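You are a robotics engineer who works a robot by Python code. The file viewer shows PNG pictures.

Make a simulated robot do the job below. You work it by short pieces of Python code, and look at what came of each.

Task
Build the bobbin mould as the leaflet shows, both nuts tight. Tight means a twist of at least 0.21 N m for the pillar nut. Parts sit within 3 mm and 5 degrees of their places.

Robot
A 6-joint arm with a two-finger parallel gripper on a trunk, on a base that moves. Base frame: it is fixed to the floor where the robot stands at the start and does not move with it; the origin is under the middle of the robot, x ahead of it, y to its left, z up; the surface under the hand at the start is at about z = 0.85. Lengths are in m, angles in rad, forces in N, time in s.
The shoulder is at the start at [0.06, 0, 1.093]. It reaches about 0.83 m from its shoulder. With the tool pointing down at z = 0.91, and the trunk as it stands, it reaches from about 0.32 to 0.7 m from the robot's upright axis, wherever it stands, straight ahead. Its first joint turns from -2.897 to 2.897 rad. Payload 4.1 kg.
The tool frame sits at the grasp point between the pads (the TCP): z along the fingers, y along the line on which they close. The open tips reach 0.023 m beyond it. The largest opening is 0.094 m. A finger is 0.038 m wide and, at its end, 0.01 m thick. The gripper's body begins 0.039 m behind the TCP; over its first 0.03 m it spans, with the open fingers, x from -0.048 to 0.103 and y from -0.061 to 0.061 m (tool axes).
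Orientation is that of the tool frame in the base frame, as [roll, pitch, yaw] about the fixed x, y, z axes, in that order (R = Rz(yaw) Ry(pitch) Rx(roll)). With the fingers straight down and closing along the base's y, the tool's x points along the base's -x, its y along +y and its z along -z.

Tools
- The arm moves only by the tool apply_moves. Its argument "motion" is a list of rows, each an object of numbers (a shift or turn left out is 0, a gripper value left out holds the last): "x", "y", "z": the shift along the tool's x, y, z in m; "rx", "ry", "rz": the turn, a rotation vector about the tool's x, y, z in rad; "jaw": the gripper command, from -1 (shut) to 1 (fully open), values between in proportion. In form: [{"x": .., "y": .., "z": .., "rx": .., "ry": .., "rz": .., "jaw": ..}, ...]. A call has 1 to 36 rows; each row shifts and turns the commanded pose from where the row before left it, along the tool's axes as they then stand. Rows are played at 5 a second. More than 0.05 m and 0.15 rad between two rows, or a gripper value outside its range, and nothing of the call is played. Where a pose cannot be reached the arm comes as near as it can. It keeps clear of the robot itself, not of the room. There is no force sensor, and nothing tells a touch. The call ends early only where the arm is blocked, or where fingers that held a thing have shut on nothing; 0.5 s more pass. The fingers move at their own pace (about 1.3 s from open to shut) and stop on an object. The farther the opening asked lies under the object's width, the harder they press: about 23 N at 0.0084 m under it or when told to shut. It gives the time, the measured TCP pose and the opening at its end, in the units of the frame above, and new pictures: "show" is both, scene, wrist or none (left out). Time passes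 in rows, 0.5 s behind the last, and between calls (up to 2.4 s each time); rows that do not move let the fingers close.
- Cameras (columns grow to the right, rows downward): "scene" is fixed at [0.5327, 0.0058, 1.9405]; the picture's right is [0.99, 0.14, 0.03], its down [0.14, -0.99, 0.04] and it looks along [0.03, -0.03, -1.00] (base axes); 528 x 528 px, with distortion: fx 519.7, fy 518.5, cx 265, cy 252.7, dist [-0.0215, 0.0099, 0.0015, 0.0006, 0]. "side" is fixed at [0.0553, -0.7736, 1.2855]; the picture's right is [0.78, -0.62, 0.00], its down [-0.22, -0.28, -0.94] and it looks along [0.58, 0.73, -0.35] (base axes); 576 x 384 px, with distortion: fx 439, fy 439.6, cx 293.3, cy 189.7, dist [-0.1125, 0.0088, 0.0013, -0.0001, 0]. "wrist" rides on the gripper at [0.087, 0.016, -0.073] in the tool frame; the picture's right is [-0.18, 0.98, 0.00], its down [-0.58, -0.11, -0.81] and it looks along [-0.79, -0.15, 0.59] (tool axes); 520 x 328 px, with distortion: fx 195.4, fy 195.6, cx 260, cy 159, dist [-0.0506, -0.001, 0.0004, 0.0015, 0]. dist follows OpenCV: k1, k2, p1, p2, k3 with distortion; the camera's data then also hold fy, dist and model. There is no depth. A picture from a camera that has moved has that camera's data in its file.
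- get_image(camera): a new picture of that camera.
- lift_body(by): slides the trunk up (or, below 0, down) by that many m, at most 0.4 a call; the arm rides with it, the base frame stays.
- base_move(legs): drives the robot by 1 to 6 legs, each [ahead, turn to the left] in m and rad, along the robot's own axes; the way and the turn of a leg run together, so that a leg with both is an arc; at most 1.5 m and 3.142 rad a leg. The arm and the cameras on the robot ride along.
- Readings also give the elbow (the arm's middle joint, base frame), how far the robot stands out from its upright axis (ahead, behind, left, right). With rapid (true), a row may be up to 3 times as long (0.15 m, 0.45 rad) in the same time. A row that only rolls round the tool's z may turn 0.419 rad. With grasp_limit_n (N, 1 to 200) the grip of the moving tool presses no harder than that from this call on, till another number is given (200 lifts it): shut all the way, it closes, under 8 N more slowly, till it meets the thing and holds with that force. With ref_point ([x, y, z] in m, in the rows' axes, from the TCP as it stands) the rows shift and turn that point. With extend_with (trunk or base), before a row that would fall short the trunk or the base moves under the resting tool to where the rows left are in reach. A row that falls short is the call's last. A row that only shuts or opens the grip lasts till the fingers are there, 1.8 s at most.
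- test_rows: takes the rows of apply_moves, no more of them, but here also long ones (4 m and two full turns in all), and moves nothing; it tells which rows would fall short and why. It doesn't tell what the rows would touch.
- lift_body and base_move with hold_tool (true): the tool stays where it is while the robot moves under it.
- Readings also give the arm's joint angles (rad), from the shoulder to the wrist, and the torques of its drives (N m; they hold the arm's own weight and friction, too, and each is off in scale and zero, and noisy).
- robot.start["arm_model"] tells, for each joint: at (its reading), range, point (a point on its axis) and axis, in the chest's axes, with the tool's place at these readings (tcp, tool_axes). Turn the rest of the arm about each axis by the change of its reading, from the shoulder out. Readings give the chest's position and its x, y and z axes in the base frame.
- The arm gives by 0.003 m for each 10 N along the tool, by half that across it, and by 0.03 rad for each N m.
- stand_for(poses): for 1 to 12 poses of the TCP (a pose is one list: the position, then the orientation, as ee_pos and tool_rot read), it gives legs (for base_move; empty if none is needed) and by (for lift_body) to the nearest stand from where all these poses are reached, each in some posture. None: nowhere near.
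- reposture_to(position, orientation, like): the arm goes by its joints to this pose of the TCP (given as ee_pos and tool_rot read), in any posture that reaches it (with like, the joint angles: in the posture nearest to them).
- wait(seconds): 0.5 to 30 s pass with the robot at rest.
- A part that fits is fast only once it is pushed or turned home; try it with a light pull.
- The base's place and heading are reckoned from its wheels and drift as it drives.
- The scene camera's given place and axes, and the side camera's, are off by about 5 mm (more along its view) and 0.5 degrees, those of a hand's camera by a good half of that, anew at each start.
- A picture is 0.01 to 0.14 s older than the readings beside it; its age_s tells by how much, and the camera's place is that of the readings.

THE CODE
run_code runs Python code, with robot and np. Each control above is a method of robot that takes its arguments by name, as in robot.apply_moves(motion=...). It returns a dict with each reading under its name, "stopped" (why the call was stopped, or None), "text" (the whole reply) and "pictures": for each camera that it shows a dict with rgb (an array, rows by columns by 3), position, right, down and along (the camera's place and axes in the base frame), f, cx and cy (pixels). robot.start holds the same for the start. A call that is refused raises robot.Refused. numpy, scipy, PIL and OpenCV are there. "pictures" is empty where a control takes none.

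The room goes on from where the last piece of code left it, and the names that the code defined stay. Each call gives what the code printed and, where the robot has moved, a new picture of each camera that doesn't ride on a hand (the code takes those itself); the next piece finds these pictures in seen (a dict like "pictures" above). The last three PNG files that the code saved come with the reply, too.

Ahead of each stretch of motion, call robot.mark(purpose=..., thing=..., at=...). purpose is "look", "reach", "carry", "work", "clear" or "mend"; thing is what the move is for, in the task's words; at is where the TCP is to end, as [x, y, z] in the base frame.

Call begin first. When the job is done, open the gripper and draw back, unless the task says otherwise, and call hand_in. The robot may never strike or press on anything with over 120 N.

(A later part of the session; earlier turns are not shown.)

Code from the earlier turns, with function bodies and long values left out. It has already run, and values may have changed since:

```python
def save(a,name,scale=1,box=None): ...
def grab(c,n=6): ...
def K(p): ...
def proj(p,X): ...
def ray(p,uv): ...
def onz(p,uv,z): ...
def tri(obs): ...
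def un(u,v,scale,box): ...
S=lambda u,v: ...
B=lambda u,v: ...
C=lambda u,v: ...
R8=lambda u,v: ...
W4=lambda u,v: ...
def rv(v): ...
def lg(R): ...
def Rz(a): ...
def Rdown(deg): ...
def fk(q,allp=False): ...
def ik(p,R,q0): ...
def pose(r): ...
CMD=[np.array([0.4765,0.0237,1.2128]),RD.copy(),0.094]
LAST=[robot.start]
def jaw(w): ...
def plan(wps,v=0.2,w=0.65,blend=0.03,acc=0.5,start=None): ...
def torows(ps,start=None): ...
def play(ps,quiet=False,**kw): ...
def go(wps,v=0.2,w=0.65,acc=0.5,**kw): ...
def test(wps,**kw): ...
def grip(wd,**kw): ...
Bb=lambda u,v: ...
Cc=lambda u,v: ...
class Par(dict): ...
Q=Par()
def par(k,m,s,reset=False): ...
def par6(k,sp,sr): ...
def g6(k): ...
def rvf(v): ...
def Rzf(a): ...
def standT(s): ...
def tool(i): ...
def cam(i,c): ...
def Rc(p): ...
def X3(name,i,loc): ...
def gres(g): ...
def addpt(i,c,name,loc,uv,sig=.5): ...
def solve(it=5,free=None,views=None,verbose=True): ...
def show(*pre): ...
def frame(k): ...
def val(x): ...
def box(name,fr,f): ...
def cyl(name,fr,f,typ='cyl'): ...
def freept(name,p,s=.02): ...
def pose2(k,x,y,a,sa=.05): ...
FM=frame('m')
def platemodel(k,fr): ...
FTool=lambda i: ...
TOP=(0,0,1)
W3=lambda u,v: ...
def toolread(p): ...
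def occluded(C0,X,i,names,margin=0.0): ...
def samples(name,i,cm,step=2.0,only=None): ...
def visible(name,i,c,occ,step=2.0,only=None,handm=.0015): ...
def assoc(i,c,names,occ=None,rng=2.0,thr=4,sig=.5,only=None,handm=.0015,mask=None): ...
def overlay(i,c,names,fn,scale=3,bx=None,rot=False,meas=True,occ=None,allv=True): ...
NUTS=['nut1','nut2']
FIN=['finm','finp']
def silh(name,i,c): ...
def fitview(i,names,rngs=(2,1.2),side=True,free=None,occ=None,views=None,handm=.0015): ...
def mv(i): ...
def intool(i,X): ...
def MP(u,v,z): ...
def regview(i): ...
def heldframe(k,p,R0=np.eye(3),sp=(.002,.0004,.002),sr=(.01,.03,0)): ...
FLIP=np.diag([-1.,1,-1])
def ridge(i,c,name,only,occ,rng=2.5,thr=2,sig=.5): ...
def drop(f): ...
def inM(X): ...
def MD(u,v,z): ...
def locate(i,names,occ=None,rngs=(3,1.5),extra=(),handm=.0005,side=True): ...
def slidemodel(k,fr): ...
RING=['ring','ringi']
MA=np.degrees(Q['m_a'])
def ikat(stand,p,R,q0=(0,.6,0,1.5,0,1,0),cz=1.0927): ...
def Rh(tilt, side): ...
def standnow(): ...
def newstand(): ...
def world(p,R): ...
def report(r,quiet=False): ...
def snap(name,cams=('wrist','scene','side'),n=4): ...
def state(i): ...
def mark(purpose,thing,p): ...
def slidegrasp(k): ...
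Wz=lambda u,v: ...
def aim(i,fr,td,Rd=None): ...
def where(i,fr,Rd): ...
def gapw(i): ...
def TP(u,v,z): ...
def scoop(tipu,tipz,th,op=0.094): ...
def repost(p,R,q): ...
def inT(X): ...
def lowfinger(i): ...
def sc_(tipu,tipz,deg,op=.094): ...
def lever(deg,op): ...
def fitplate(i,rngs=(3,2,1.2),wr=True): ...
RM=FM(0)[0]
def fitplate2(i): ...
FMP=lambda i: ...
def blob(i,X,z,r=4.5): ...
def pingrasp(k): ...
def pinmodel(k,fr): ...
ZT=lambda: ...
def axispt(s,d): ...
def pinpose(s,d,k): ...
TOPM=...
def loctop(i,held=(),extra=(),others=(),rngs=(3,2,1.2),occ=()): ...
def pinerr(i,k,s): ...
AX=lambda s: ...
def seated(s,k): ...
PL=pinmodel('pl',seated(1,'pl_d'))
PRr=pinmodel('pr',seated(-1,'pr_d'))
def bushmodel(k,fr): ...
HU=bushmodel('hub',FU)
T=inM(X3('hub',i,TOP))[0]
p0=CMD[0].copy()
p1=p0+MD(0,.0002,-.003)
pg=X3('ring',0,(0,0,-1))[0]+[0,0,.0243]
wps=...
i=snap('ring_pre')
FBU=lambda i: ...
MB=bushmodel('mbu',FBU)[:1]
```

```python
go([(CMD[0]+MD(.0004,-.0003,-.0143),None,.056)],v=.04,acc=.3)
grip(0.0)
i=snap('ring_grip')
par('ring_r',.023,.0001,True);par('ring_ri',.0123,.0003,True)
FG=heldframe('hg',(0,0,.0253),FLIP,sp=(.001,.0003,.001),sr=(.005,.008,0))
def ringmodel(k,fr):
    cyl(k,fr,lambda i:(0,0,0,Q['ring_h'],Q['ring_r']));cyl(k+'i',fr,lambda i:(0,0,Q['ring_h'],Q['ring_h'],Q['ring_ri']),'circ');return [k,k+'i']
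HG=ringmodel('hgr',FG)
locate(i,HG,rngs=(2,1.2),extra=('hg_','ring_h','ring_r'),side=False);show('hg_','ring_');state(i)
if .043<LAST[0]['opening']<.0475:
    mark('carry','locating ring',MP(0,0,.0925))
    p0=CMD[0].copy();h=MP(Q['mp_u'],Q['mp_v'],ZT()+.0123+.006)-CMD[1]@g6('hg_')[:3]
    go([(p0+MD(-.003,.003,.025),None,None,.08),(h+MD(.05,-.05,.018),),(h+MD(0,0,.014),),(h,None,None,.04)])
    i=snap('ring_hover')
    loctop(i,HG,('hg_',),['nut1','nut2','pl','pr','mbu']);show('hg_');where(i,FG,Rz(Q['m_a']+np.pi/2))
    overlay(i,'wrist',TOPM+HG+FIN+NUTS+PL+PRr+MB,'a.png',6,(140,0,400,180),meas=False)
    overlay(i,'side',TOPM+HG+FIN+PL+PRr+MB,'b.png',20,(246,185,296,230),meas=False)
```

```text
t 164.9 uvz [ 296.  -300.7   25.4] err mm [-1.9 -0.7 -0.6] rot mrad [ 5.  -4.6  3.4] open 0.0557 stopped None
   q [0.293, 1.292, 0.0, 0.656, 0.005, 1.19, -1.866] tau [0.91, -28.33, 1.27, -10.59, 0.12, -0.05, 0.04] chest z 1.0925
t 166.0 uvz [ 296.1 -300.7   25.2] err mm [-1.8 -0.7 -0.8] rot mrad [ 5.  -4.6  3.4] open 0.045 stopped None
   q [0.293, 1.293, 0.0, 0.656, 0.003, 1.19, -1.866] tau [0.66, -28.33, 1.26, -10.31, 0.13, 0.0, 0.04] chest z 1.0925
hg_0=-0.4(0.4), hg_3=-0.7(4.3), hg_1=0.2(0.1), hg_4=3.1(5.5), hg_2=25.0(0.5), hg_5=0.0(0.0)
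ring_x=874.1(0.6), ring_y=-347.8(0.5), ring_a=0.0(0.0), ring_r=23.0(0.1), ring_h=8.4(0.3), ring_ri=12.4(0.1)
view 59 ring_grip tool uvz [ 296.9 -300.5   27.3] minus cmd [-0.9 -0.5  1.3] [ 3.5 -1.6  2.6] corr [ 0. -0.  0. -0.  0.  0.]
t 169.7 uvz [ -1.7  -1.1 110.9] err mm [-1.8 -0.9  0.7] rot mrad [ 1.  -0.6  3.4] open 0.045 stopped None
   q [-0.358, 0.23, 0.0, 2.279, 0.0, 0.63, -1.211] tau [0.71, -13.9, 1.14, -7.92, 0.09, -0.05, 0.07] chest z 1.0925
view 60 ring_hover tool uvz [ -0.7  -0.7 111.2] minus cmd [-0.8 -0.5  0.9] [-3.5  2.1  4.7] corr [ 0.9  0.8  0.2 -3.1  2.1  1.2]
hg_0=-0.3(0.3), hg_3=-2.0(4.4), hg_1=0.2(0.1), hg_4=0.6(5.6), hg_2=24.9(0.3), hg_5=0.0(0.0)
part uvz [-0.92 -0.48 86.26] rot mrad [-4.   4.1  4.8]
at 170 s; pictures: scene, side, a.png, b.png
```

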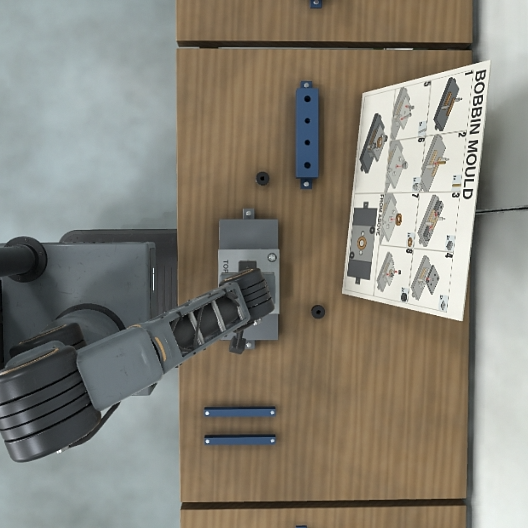

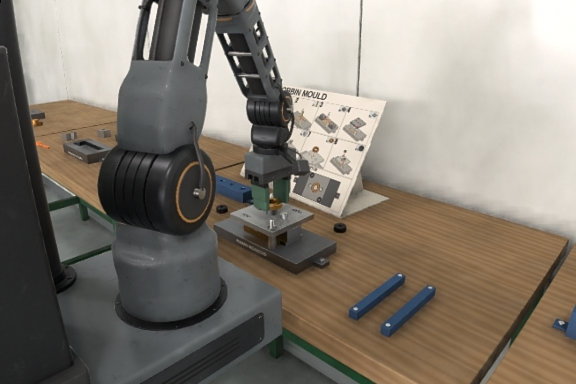

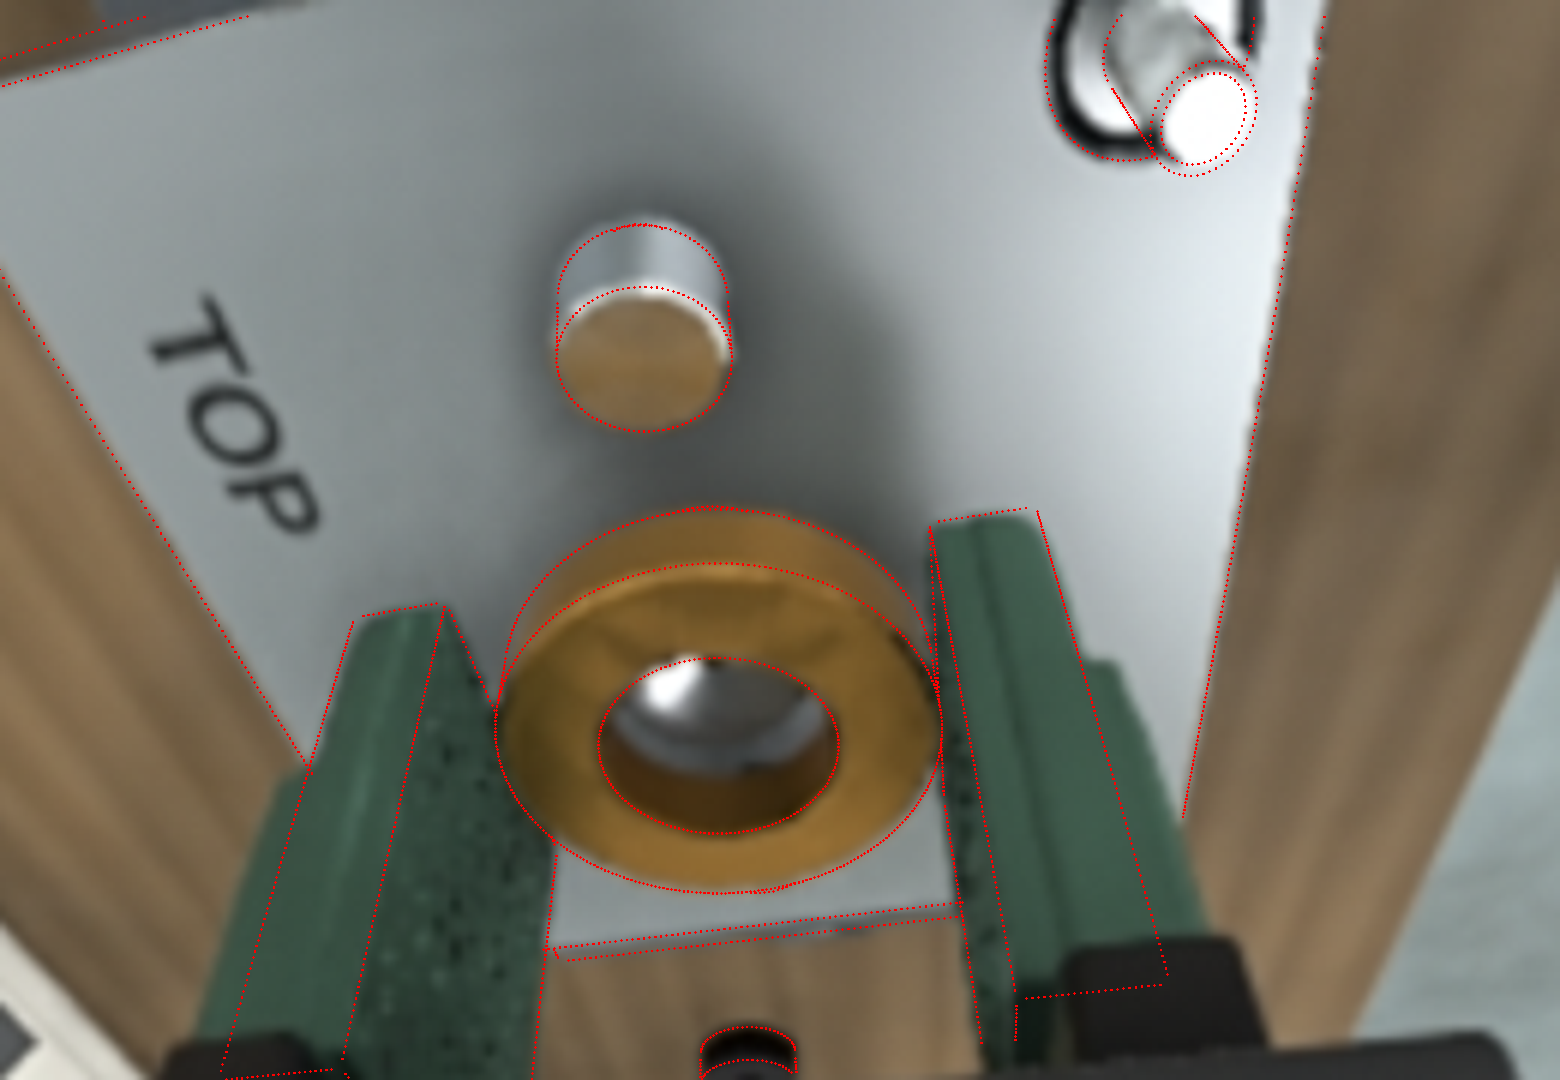

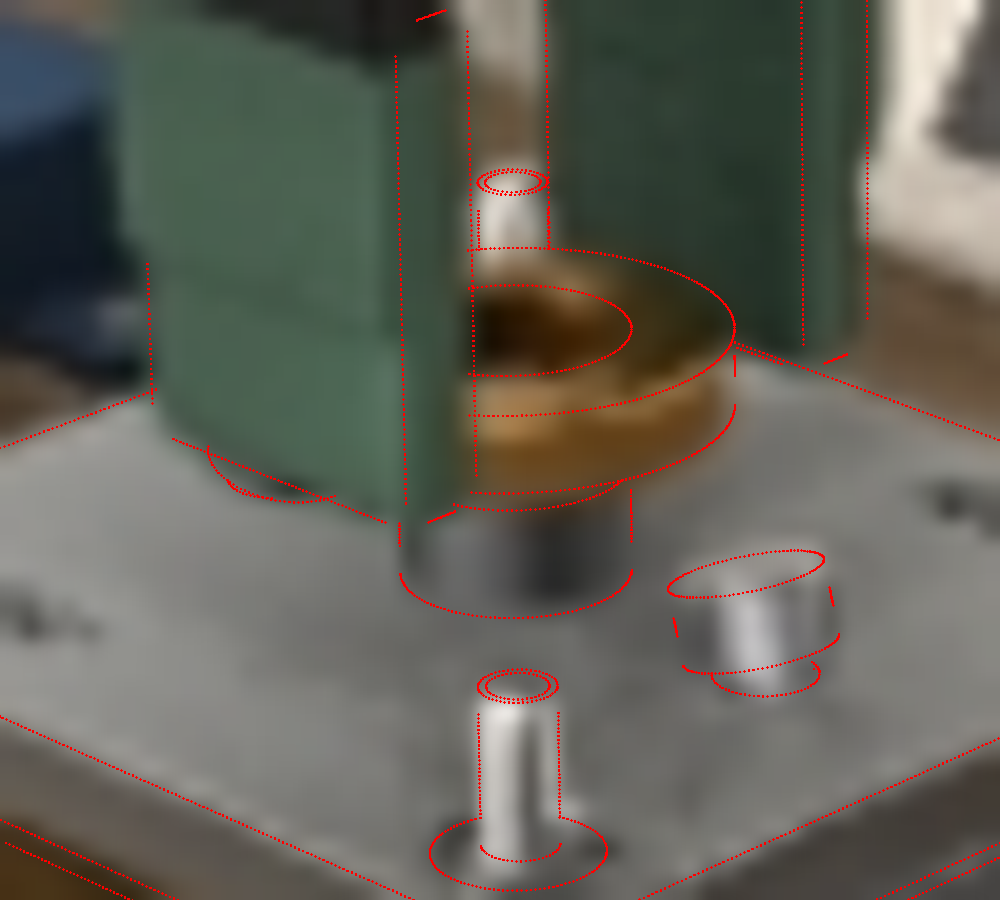

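```python
p0=CMD[0]+MD(.0009,.0005,0)
go([(p0+[0,0,-.004],None,None,.012),(p0+[0,0,-.011],)],v=.018,acc=.3)
i=snap('ring_in1');loctop(i,[],(),['nut1','nut2','pl','pr'],occ=HG+MB);where(i,FG,Rz(Q['m_a']+np.pi/2));T=inM(FG(i)[1])[0]
overlay(i,'wrist',TOPM+HG+FIN+NUTS+PL+PRr+MB,'a.png',6,(140,0,400,180),meas=False)
if T[2]<.0768:
    mark('work','locating ring',p0+[0,0,-.019])
    go([(p0+[0,0,-.0235],)],v=.018,acc=.3)
    i=snap('ring_in2');loctop(i,[],(),['nut1','nut2','pl','pr'],occ=HG+MB);where(i,FG,Rz(Q['m_a']+np.pi/2))
    overlay(i,'wrist',TOPM+HG+FIN+NUTS+PL+PRr+MB,'b.png',6,(140,0,400,180),meas=False)
```

```text
t 171.2 uvz [ 0.3 -1.  98.8] err mm [-0.7 -1.3 -0.4] rot mrad [ 1.  -0.6  3.4] open 0.045 stopped None
   q [-0.356, 0.265, 0.0, 2.281, 0.0, 0.593, -1.213] tau [0.53, -14.11, 1.0, -7.66, 0.14, -0.07, 0.06] chest z 1.0925
view 61 ring_in1 tool uvz [ 0.6 -0.9 99.2] minus cmd [-0.4 -1.1 -0.1] [-3.3  2.3  4.2] corr [-0.4  0.1 -0.8 -3.6  2.5  1.8]
part uvz [ 0.4  -0.65 74.28] rot mrad [-3.9  4.3  4.3]
t 172.7 uvz [-1.   0.  91.7] err mm [-2.1 -0.3  5. ] rot mrad [ 3.  -2.6  5.4] open 0.0454 stopped None
   q [-0.358, 0.288, 0.0, 2.281, 0.0, 0.571, -1.215] tau [0.57, -8.08, 1.15, -3.45, 0.2, -0.34, 0.09] chest z 1.0928
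view 62 ring_in2 tool uvz [ 0.  -0.9 92.5] minus cmd [-1.  -1.1  5.7] [-2.8 -1.   8.1] corr [ 1.2 -0.2  0.8 -2.5  2.9  3.1]
part uvz [-0.16 -0.62 67.6 ] rot mrad [-3.4  1.   8.1]
at 173 s; pictures: scene, side, a.png, b.png
```

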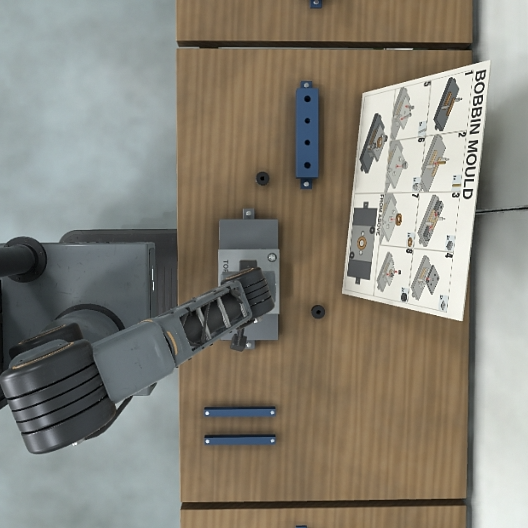

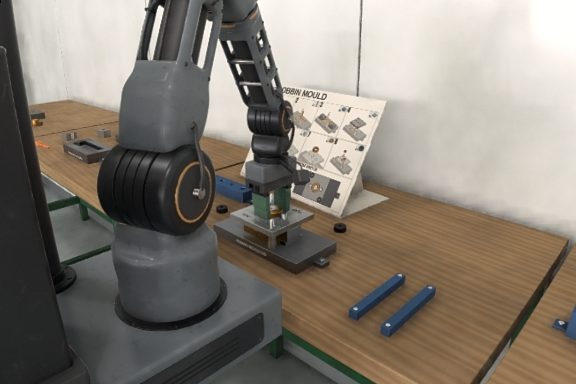

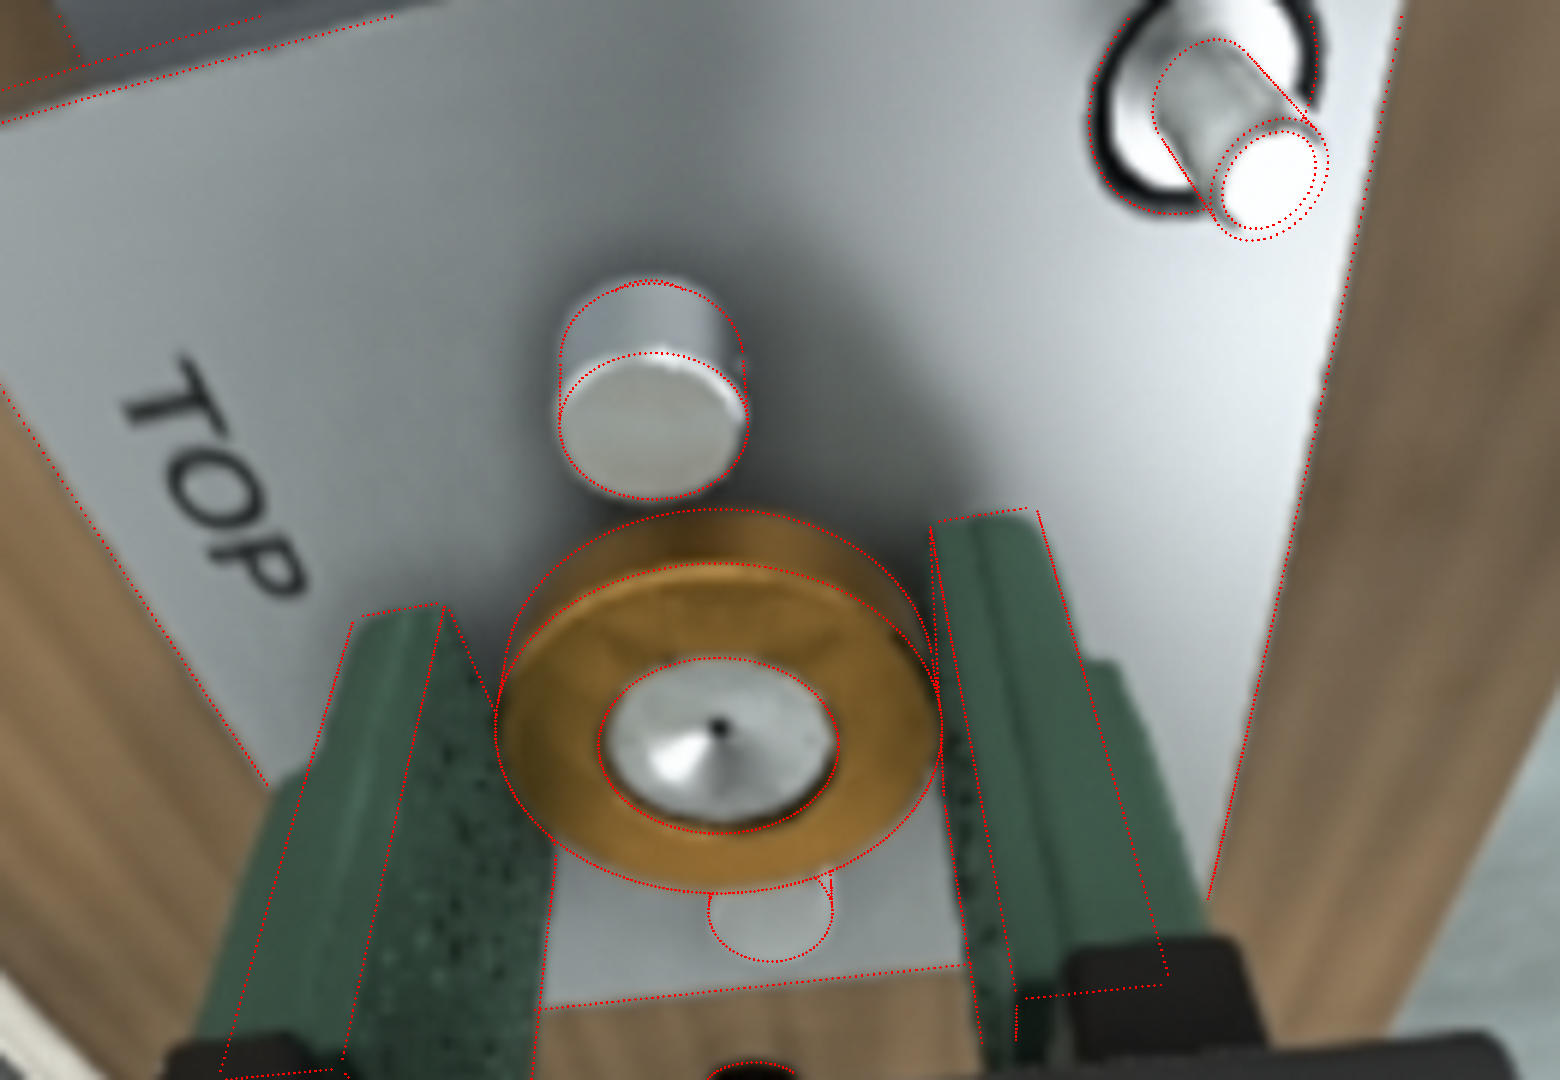

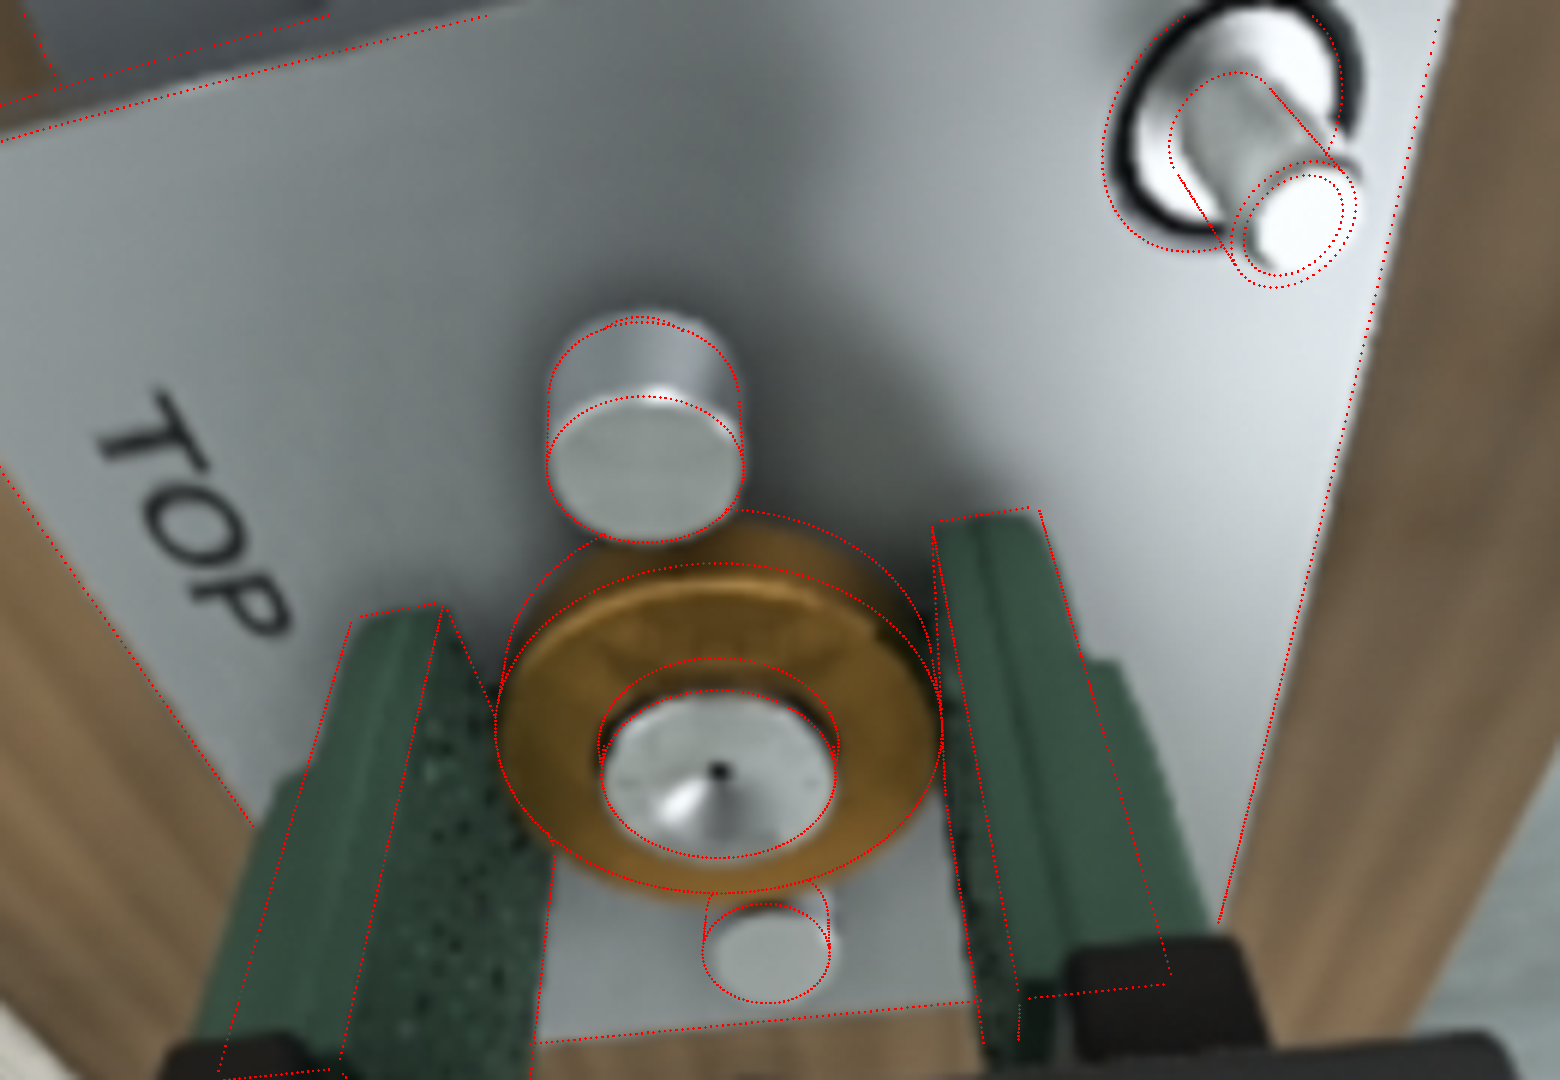

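```python
p0=CMD[0].copy();p1=p0+MD(0,.0002,.0055)
mark('clear','locating ring',p1+[0,0,.03])
play([(p0*.5+p1*.5,CMD[1],0.0),(p1,CMD[1],0.0),(p1,CMD[1],0.054)],quiet=True)
pg=X3('nut1',0,(0,0,-1))[0]+[0,0,.0255];print(inM(pg))
mark('reach','first nut',pg)
go([(p1+[0,0,.03],None,None,.1),(MP(.08,-.04,.125),None,.05),(pg+MD(-.004,.002,.05),None,.048),(pg+[0,0,.017],None,None,.07)])
i=snap('nut1_pre')
par('mr_z',0,.002);par('mr_a',0,.03);par('mr_b',0,.03)
FRG=lambda i:(FM(i)[0]@rvf([Q['mr_a'],Q['mr_b'],0]),MP(Q['mp_u']+Q['mb_u'],Q['mp_v']+Q['mb_v'],ZT()+Q['mr_z']));MR=ringmodel('mrg',FRG)
Q['ring_h']=.0088
for rng in(1.5,1): assoc(i,'side',['mrg'],MR+MB+PL+PRr+['studn'],rng=rng);solve(3,views=[i],free=lambda k:k.startswith('mr_'),verbose=False)
show('mr_')
par('nut_h',.012,.0005,True);par('nut_ri',.0046,.0005);par('nut_rt',.0135,.0005)
def nutmodel(k,fr):
    cyl(k,fr,lambda i:(0,0,0,Q['nut_h'],Q['nut_r']));cyl(k+'i',fr,lambda i:(0,0,Q['nut_h'],Q['nut_h'],Q['nut_ri']),'circ');return [k,k+'i']
N1=nutmodel('nut1',frame('nut1'));N2=nutmodel('nut2',frame('nut2'))
locate(i,N1+['base','rack','nut2'],occ=N1+TOPM,rngs=(3,2,1.2),extra=('nut_ri',));state(i)
print(intool(i,X3('nut1',i,(0,0,-1)))*1e3)
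overlay(i,'wrist',N1+TOPM+FIN+['rack'],'a.png',4,(110,0,510,200),meas=False)
overlay(i,'side',TOPM+PL+PRr+MB+MR,'b.png',14,(225,185,325,255),meas=False)
```

```text
[[ 0.1447 -0.0695  0.0255]]
t 176.3 uvz [144.6 -70.6  43. ] err mm [-0.  -1.1  0.5] rot mrad [ 2.  -1.6 -1.6] open 0.0471 stopped None
   q [-0.103, 0.682, 0.0, 1.796, 0.005, 0.663, -1.466] tau [0.58, -20.67, 1.04, -7.53, 0.11, -0.07, 0.07] chest z 1.0941
mr_z=0.3(0.3), mr_a=-2.4(15.9), mr_b=24.5(15.0)
view 63 nut1_pre tool uvz [144.8 -69.5  42.6] minus cmd [ 0.2 -0.   0.1] [ 0.8  0.3 -1.4] corr [ 0.2  0.7  0.8 -0.1 -0.3  0.1]
[[ 0.0254  0.1376 42.6304]]
at 176 s; pictures: scene, side, a.png, b.png
```

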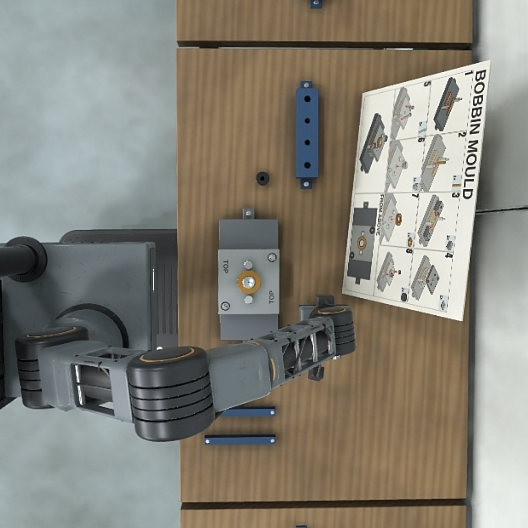

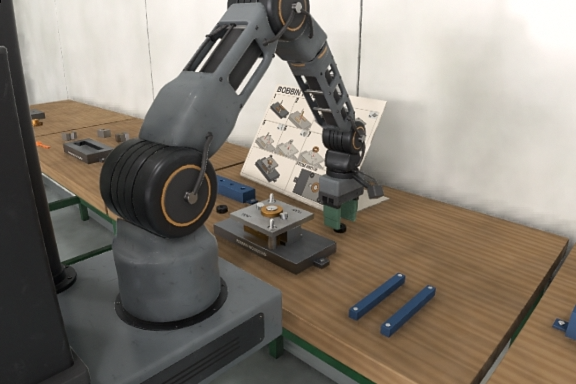

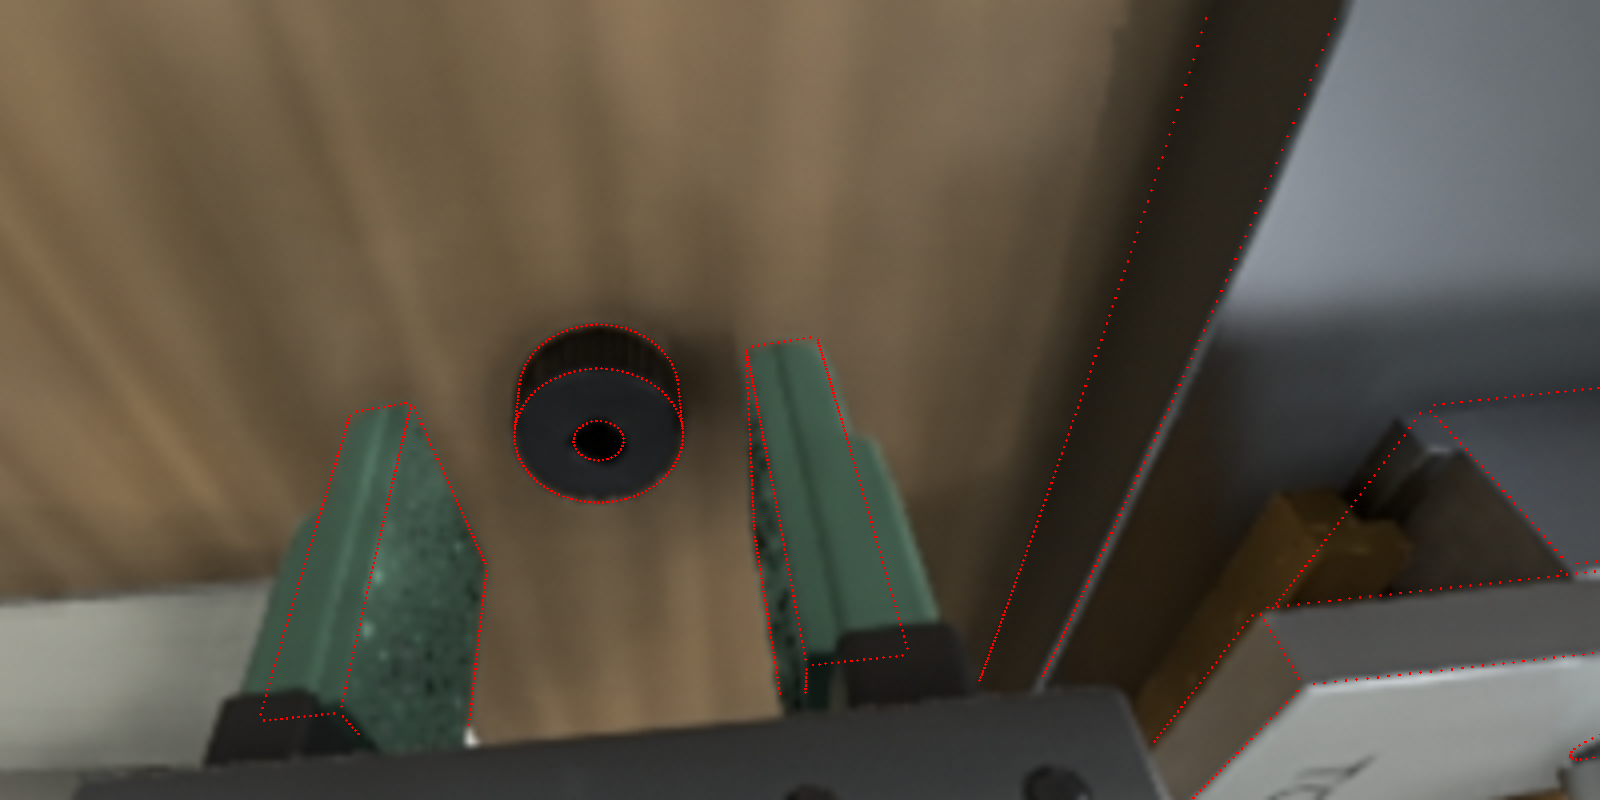

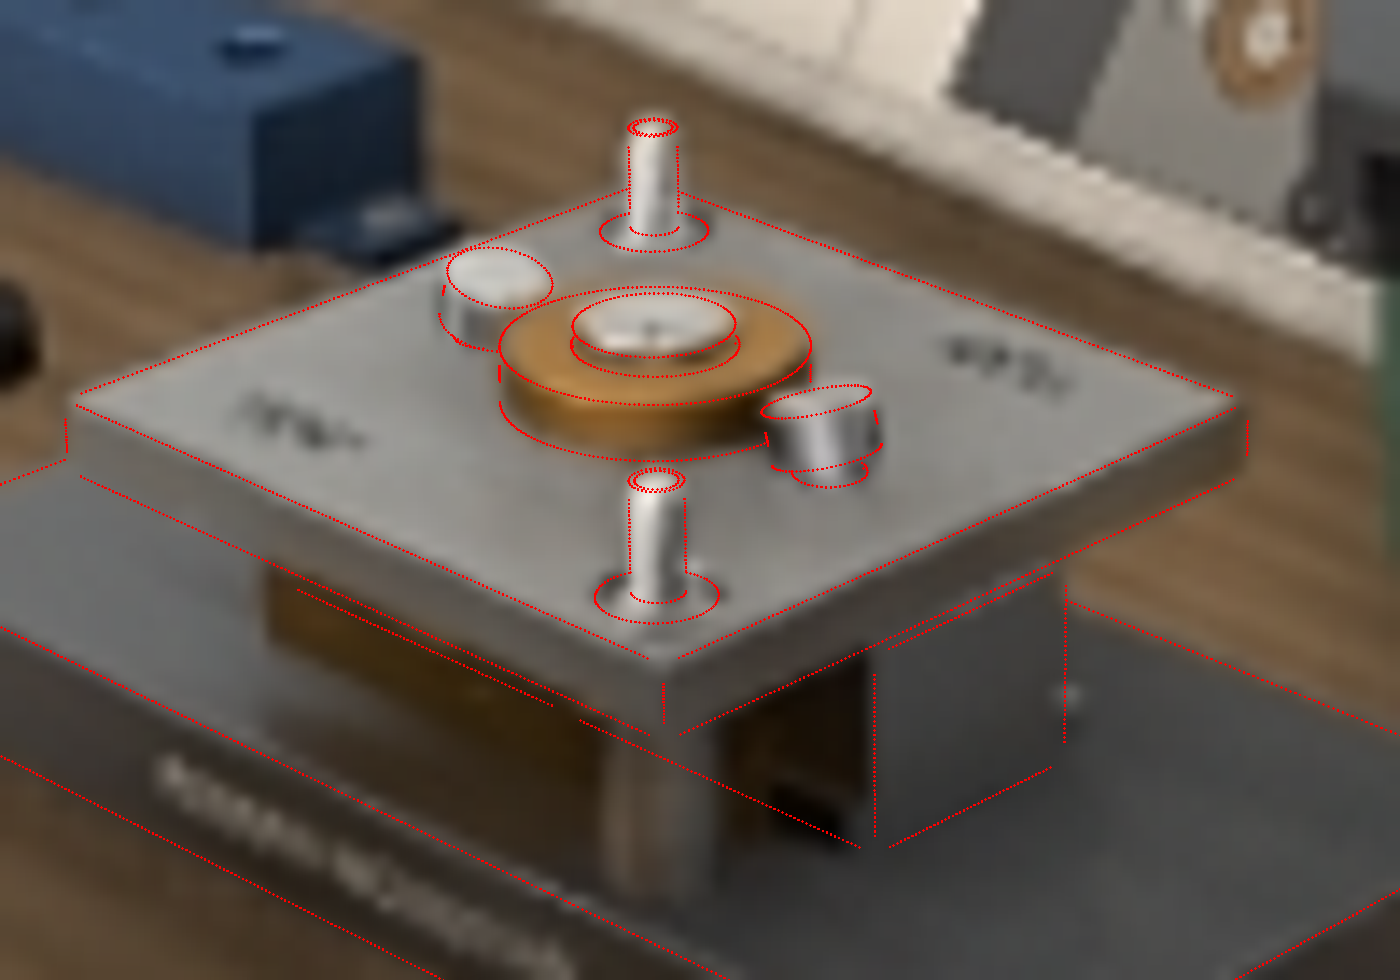

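```python
go([(CMD[0]+MD(-.0001,0,-.017),None,.038)],v=.04,acc=.3)
grip(0.0)
i=snap('nut1_grip')
FN=heldframe('hn',(0,0,.0256),FLIP,sp=(.0006,.0003,.0007),sr=(.005,.008,0));HN=nutmodel('hnu',FN)
locate(i,HN+['base'],occ=HN+TOPM,rngs=(2,1.2),extra=('hn_',),side=False);show('hn_','nut_');state(i)
def stud(s,z): return MP(s*Q['m_pu'],s*Q['m_pv'],z)
if .025<LAST[0]['opening']<.0295:
    mark('carry','first nut',stud(-1,.10))
    Rn=Rdown(MA+176);p0=CMD[0].copy();h=stud(-1,Q['m_sh']+.005)-Rn@g6('hn_')[:3]
    wps=[(p0+MD(-.003,0,.03),None,None,.1),(MP(.11,-.066,.125),Rdown(MA+112)),(h+MD(0,0,.016),Rn),(h,None,None,.04)]
    test(wps,w=.7);go(wps,w=.7)
    i=snap('nut1_hover');OTH=['pl','pr','mbu','mrg']
    loctop(i,HN,('hn_',),OTH);show('hn_')
    def nuterr(i,fr,s):
        R,t=fr(i);e=(inM(t)[0]-[s*Q['m_pu'],s*Q['m_pv'],ZT()])*1e3;print('nut du,dv,gap',e.round(2),'tilt',(R[:,2]@RM*1e3)[:2].round(1));return e
    nuterr(i,FN,-1)
    overlay(i,'wrist',TOPM+HN+FIN+OTH,'a.png',5,(100,0,400,190),meas=False)
    overlay(i,'side',TOPM+HN+FIN+OTH,'b.png',20,(246,192,296,237),meas=False)
```

```text
t 177.5 uvz [145.  -69.8  25.6] err mm [ 0.4 -0.3  0.1] rot mrad [ 2.  -1.6 -1.6] open 0.0381 stopped None
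   q [-0.101, 0.723, 0.0, 1.791, 0.005, 0.63, -1.468] tau [1.0, -21.23, 1.05, -7.69, 0.14, -0.07, 0.0] chest z 1.0941
t 178.4 uvz [145.  -69.5  25.5] err mm [ 0.4 -0.   0. ] rot mrad [ 2.  -1.6 -1.6] open 0.0268 stopped None
   q [-0.103, 0.723, 0.0, 1.791, 0.005, 0.63, -1.468] tau [0.87, -21.35, 1.2, -7.52, 0.13, -0.01, 0.04] chest z 1.0941
hn_0=-0.7(0.3), hn_3=-1.6(4.8), hn_1=-0.3(0.1), hn_4=2.6(6.5), hn_2=25.5(0.3), hn_5=0.0(0.0)
nut_r=14.0(0.0), nut_h=12.0(0.1), nut_ri=4.2(0.1), nut_rt=13.5(0.0)
view 64 nut1_grip tool uvz [144.6 -69.9  25.4] minus cmd [ 0.1 -0.4 -0.1] [ 2.7 -0.2 -1.2] corr [ 0.7  0.1 -0.5 -0.  -0.4 -0.1]
17 every row is in reach
t 182.2 uvz [-47.2 -49.1 113.9] err mm [-1.8 -0.8 -1.1] rot mrad [ 1.3 -4.1 -0.6] open 0.0268 stopped None
   q [-0.253, 0.073, 0.0, 2.48, 0.002, 0.585, -2.815] tau [0.47, -10.3, 1.29, -7.6, 0.14, -0.08, 0.08] chest z 1.0941
view 65 nut1_hover tool uvz [-46.1 -49.  114.7] minus cmd [-0.7 -0.7 -0.4] [ 2.3 -1.7 -1.4] corr [-0.7 -0.3  0.2  1.7  1.8 -1.6]
hn_0=-0.8(0.3), hn_3=-0.8(4.7), hn_1=-0.0(0.1), hn_4=2.7(6.5), hn_2=25.5(0.3), hn_5=0.0(0.0)
nut du,dv,gap [-0.78 -0.89 22.25] tilt [-4.3 -1.3]
at 182 s; pictures: scene, side, a.png, b.png
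```

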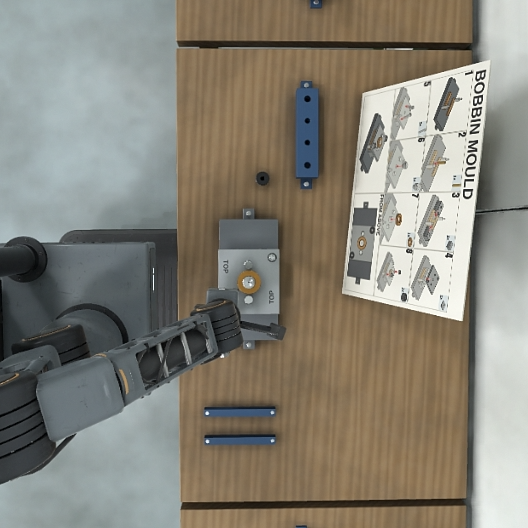

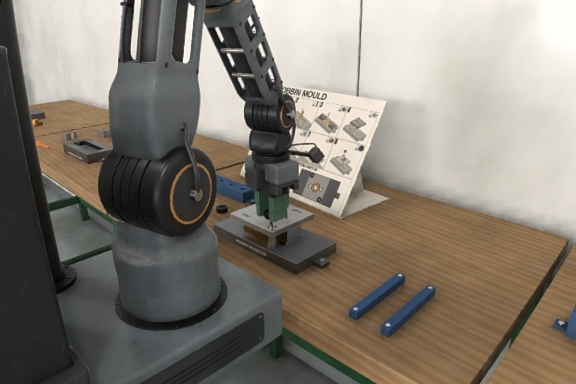

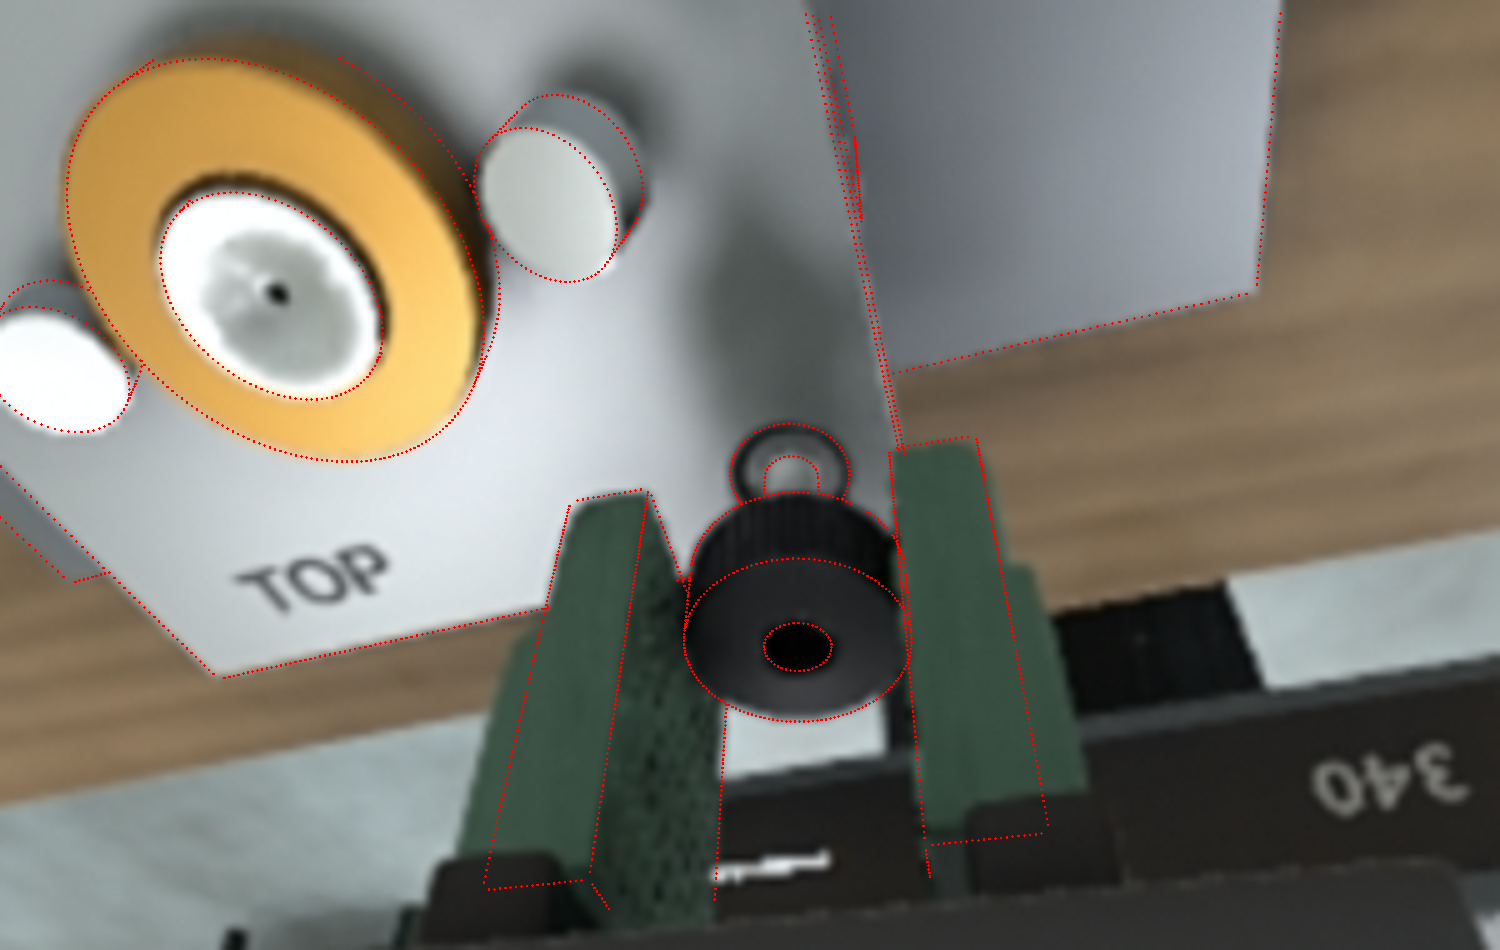

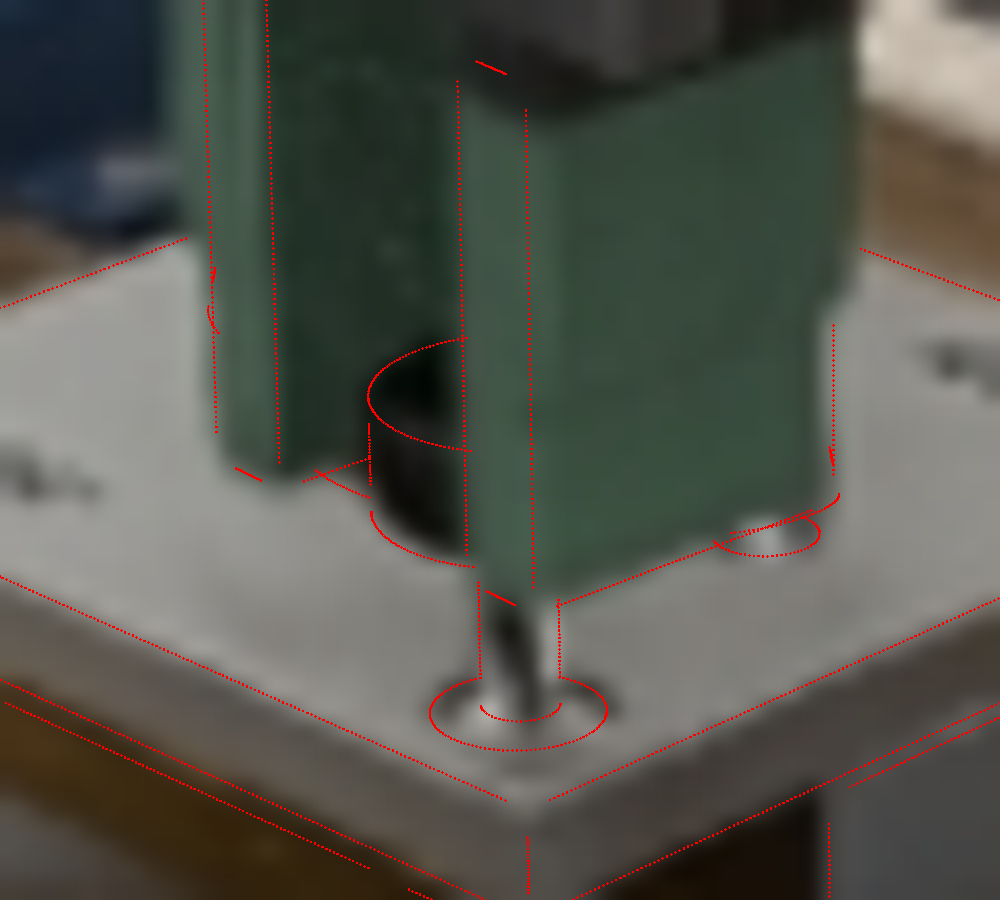

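```python
p0=CMD[0]+MD(.0007,.0008,0)
go([(p0+[0,0,-.0025],None,None,.01),(p0+[0,0,-.009],)],v=.015,acc=.3)
i=snap('nut1_on');loctop(i,[],(),OTH,occ=HN);e=nuterr(i,FN,-1)
overlay(i,'wrist',TOPM+HN+FIN+OTH,'a.png',5,(100,0,400,190),meas=False)
```

```text
t 183.5 uvz [-46.1 -49.5 107. ] err mm [-1.4 -2.   1. ] rot mrad [ 1.3 -4.1 -0.6] open 0.0268 stopped None
   q [-0.253, 0.101, 0.0, 2.48, 0.002, 0.557, -2.815] tau [0.42, -11.54, 1.12, -6.92, 0.08, -0.1, 0.06] chest z 1.0941
view 66 nut1_on tool uvz [-45.1 -48.6 106.7] minus cmd [-0.4 -1.1  0.6] [ 2.8 -0.5 -1.8] corr [-0.3 -0.3  0.4 -0.9  0.2 -0.2]
nut du,dv,gap [ 0.15 -0.5  14.17] tilt [-3.1 -1.8]
at 184 s; pictures: scene, side, a.png
```

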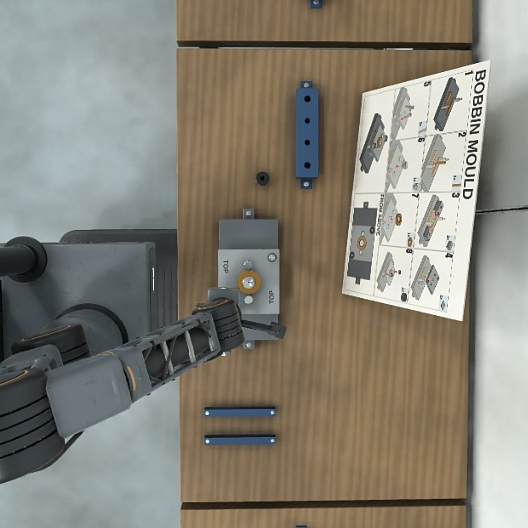

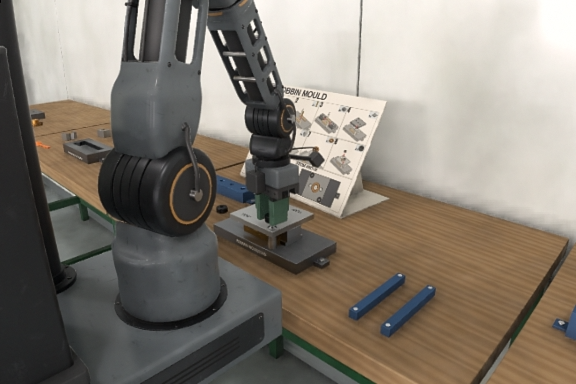

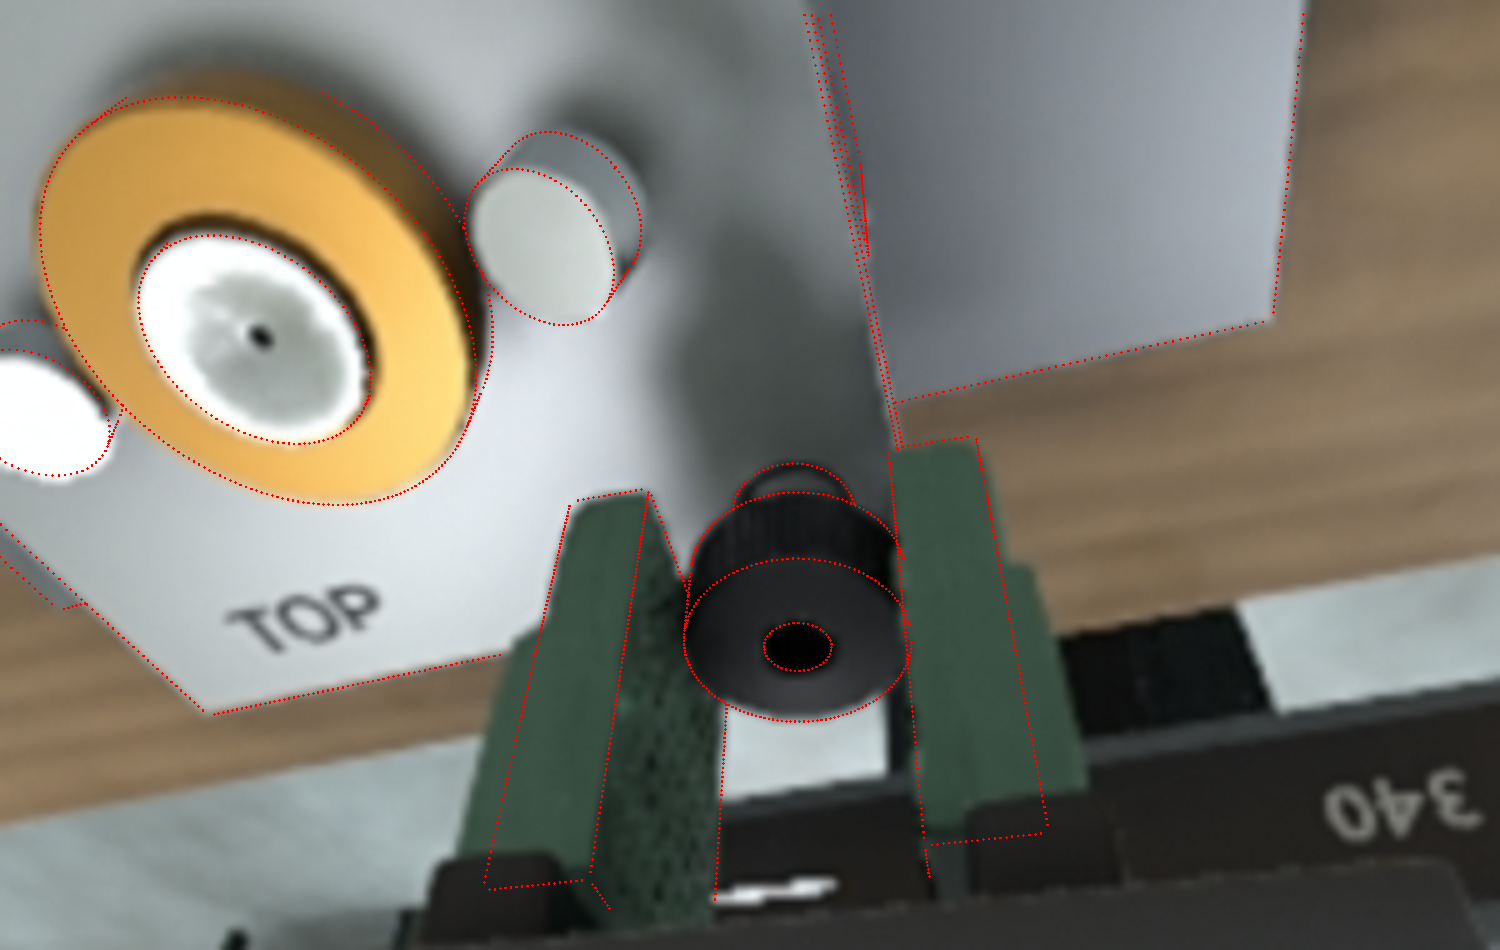

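```python
for k in range(3):
    go([(CMD[0]+MD(0,.0003 if k==0 else 0,-.0035),)],v=.018,acc=.2)
    i=snap('nut1_on');loctop(i,[],(),OTH,occ=HN);e=nuterr(i,FN,-1)
    if (tool(i)[0]-CMD[0])[2]>.0019: break
overlay(i,'wrist',TOPM+HN+FIN+OTH,'a.png',5,(100,0,400,190),meas=False)
```

```text
t 184.2 uvz [-45.6 -48.1 102.4] err mm [-0.9 -0.9 -0.1] rot mrad [ 1.4 -3.1 -0.6] open 0.0268 stopped None
   q [-0.253, 0.117, 0.0, 2.482, 0.002, 0.543, -2.815] tau [1.03, -11.52, 1.14, -8.07, 0.09, -0.42, 0.04] chest z 1.0942
view 67 nut1_on tool uvz [-45.2 -48.8 102.2] minus cmd [-0.5 -1.6 -0.4] [ 4.1 -0.9 -2.1] corr [ 0.6  0.1 -0.6  3.1 -0.5 -1.2]
nut du,dv,gap [ 0.06 -0.7   9.73] tilt [-3.6 -3.1]
t 185.0 uvz [-46.9 -48.3  97.9] err mm [-2.1 -1.1 -1.1] rot mrad [ 0.4 -3.   0.4] open 0.0268 stopped None
   q [-0.255, 0.129, 0.0, 2.484, 0.0, 0.531, -2.813] tau [0.58, -11.66, 1.12, -9.36, 0.08, -0.53, 0.09] chest z 1.0941
view 68 nut1_on tool uvz [-45.8 -48.9  98.3] minus cmd [-1.1 -1.7 -0.8] [ 4.3  0.4 -2. ] corr [-0.4  0.5  0.   5.8  0.3 -1.4]
nut du,dv,gap [-0.52 -0.73  5.82] tilt [-2.2 -3.3]
t 185.6 uvz [-46.9 -48.3  97.9] err mm [-2.1 -1.1  2.4] rot mrad [ 0.4 -3.   0.4] open 0.0268 stopped None
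   q [-0.255, 0.131, 0.0, 2.484, 0.002, 0.527, -2.813] tau [0.84, -8.01, 1.14, -6.42, 0.06, -0.7, 0.09] chest z 1.093
view 69 nut1_on tool uvz [-45.8 -48.9  98.3] minus cmd [-1.1 -1.7  2.7] [ 4.7 -0.5 -1.7] corr [-0.4  0.6  0.1  5.6  0.3 -1.2]
nut du,dv,gap [-0.51 -0.71  5.82] tilt [-3.2 -3.7]
at 186 s; pictures: scene, side, a.png
```

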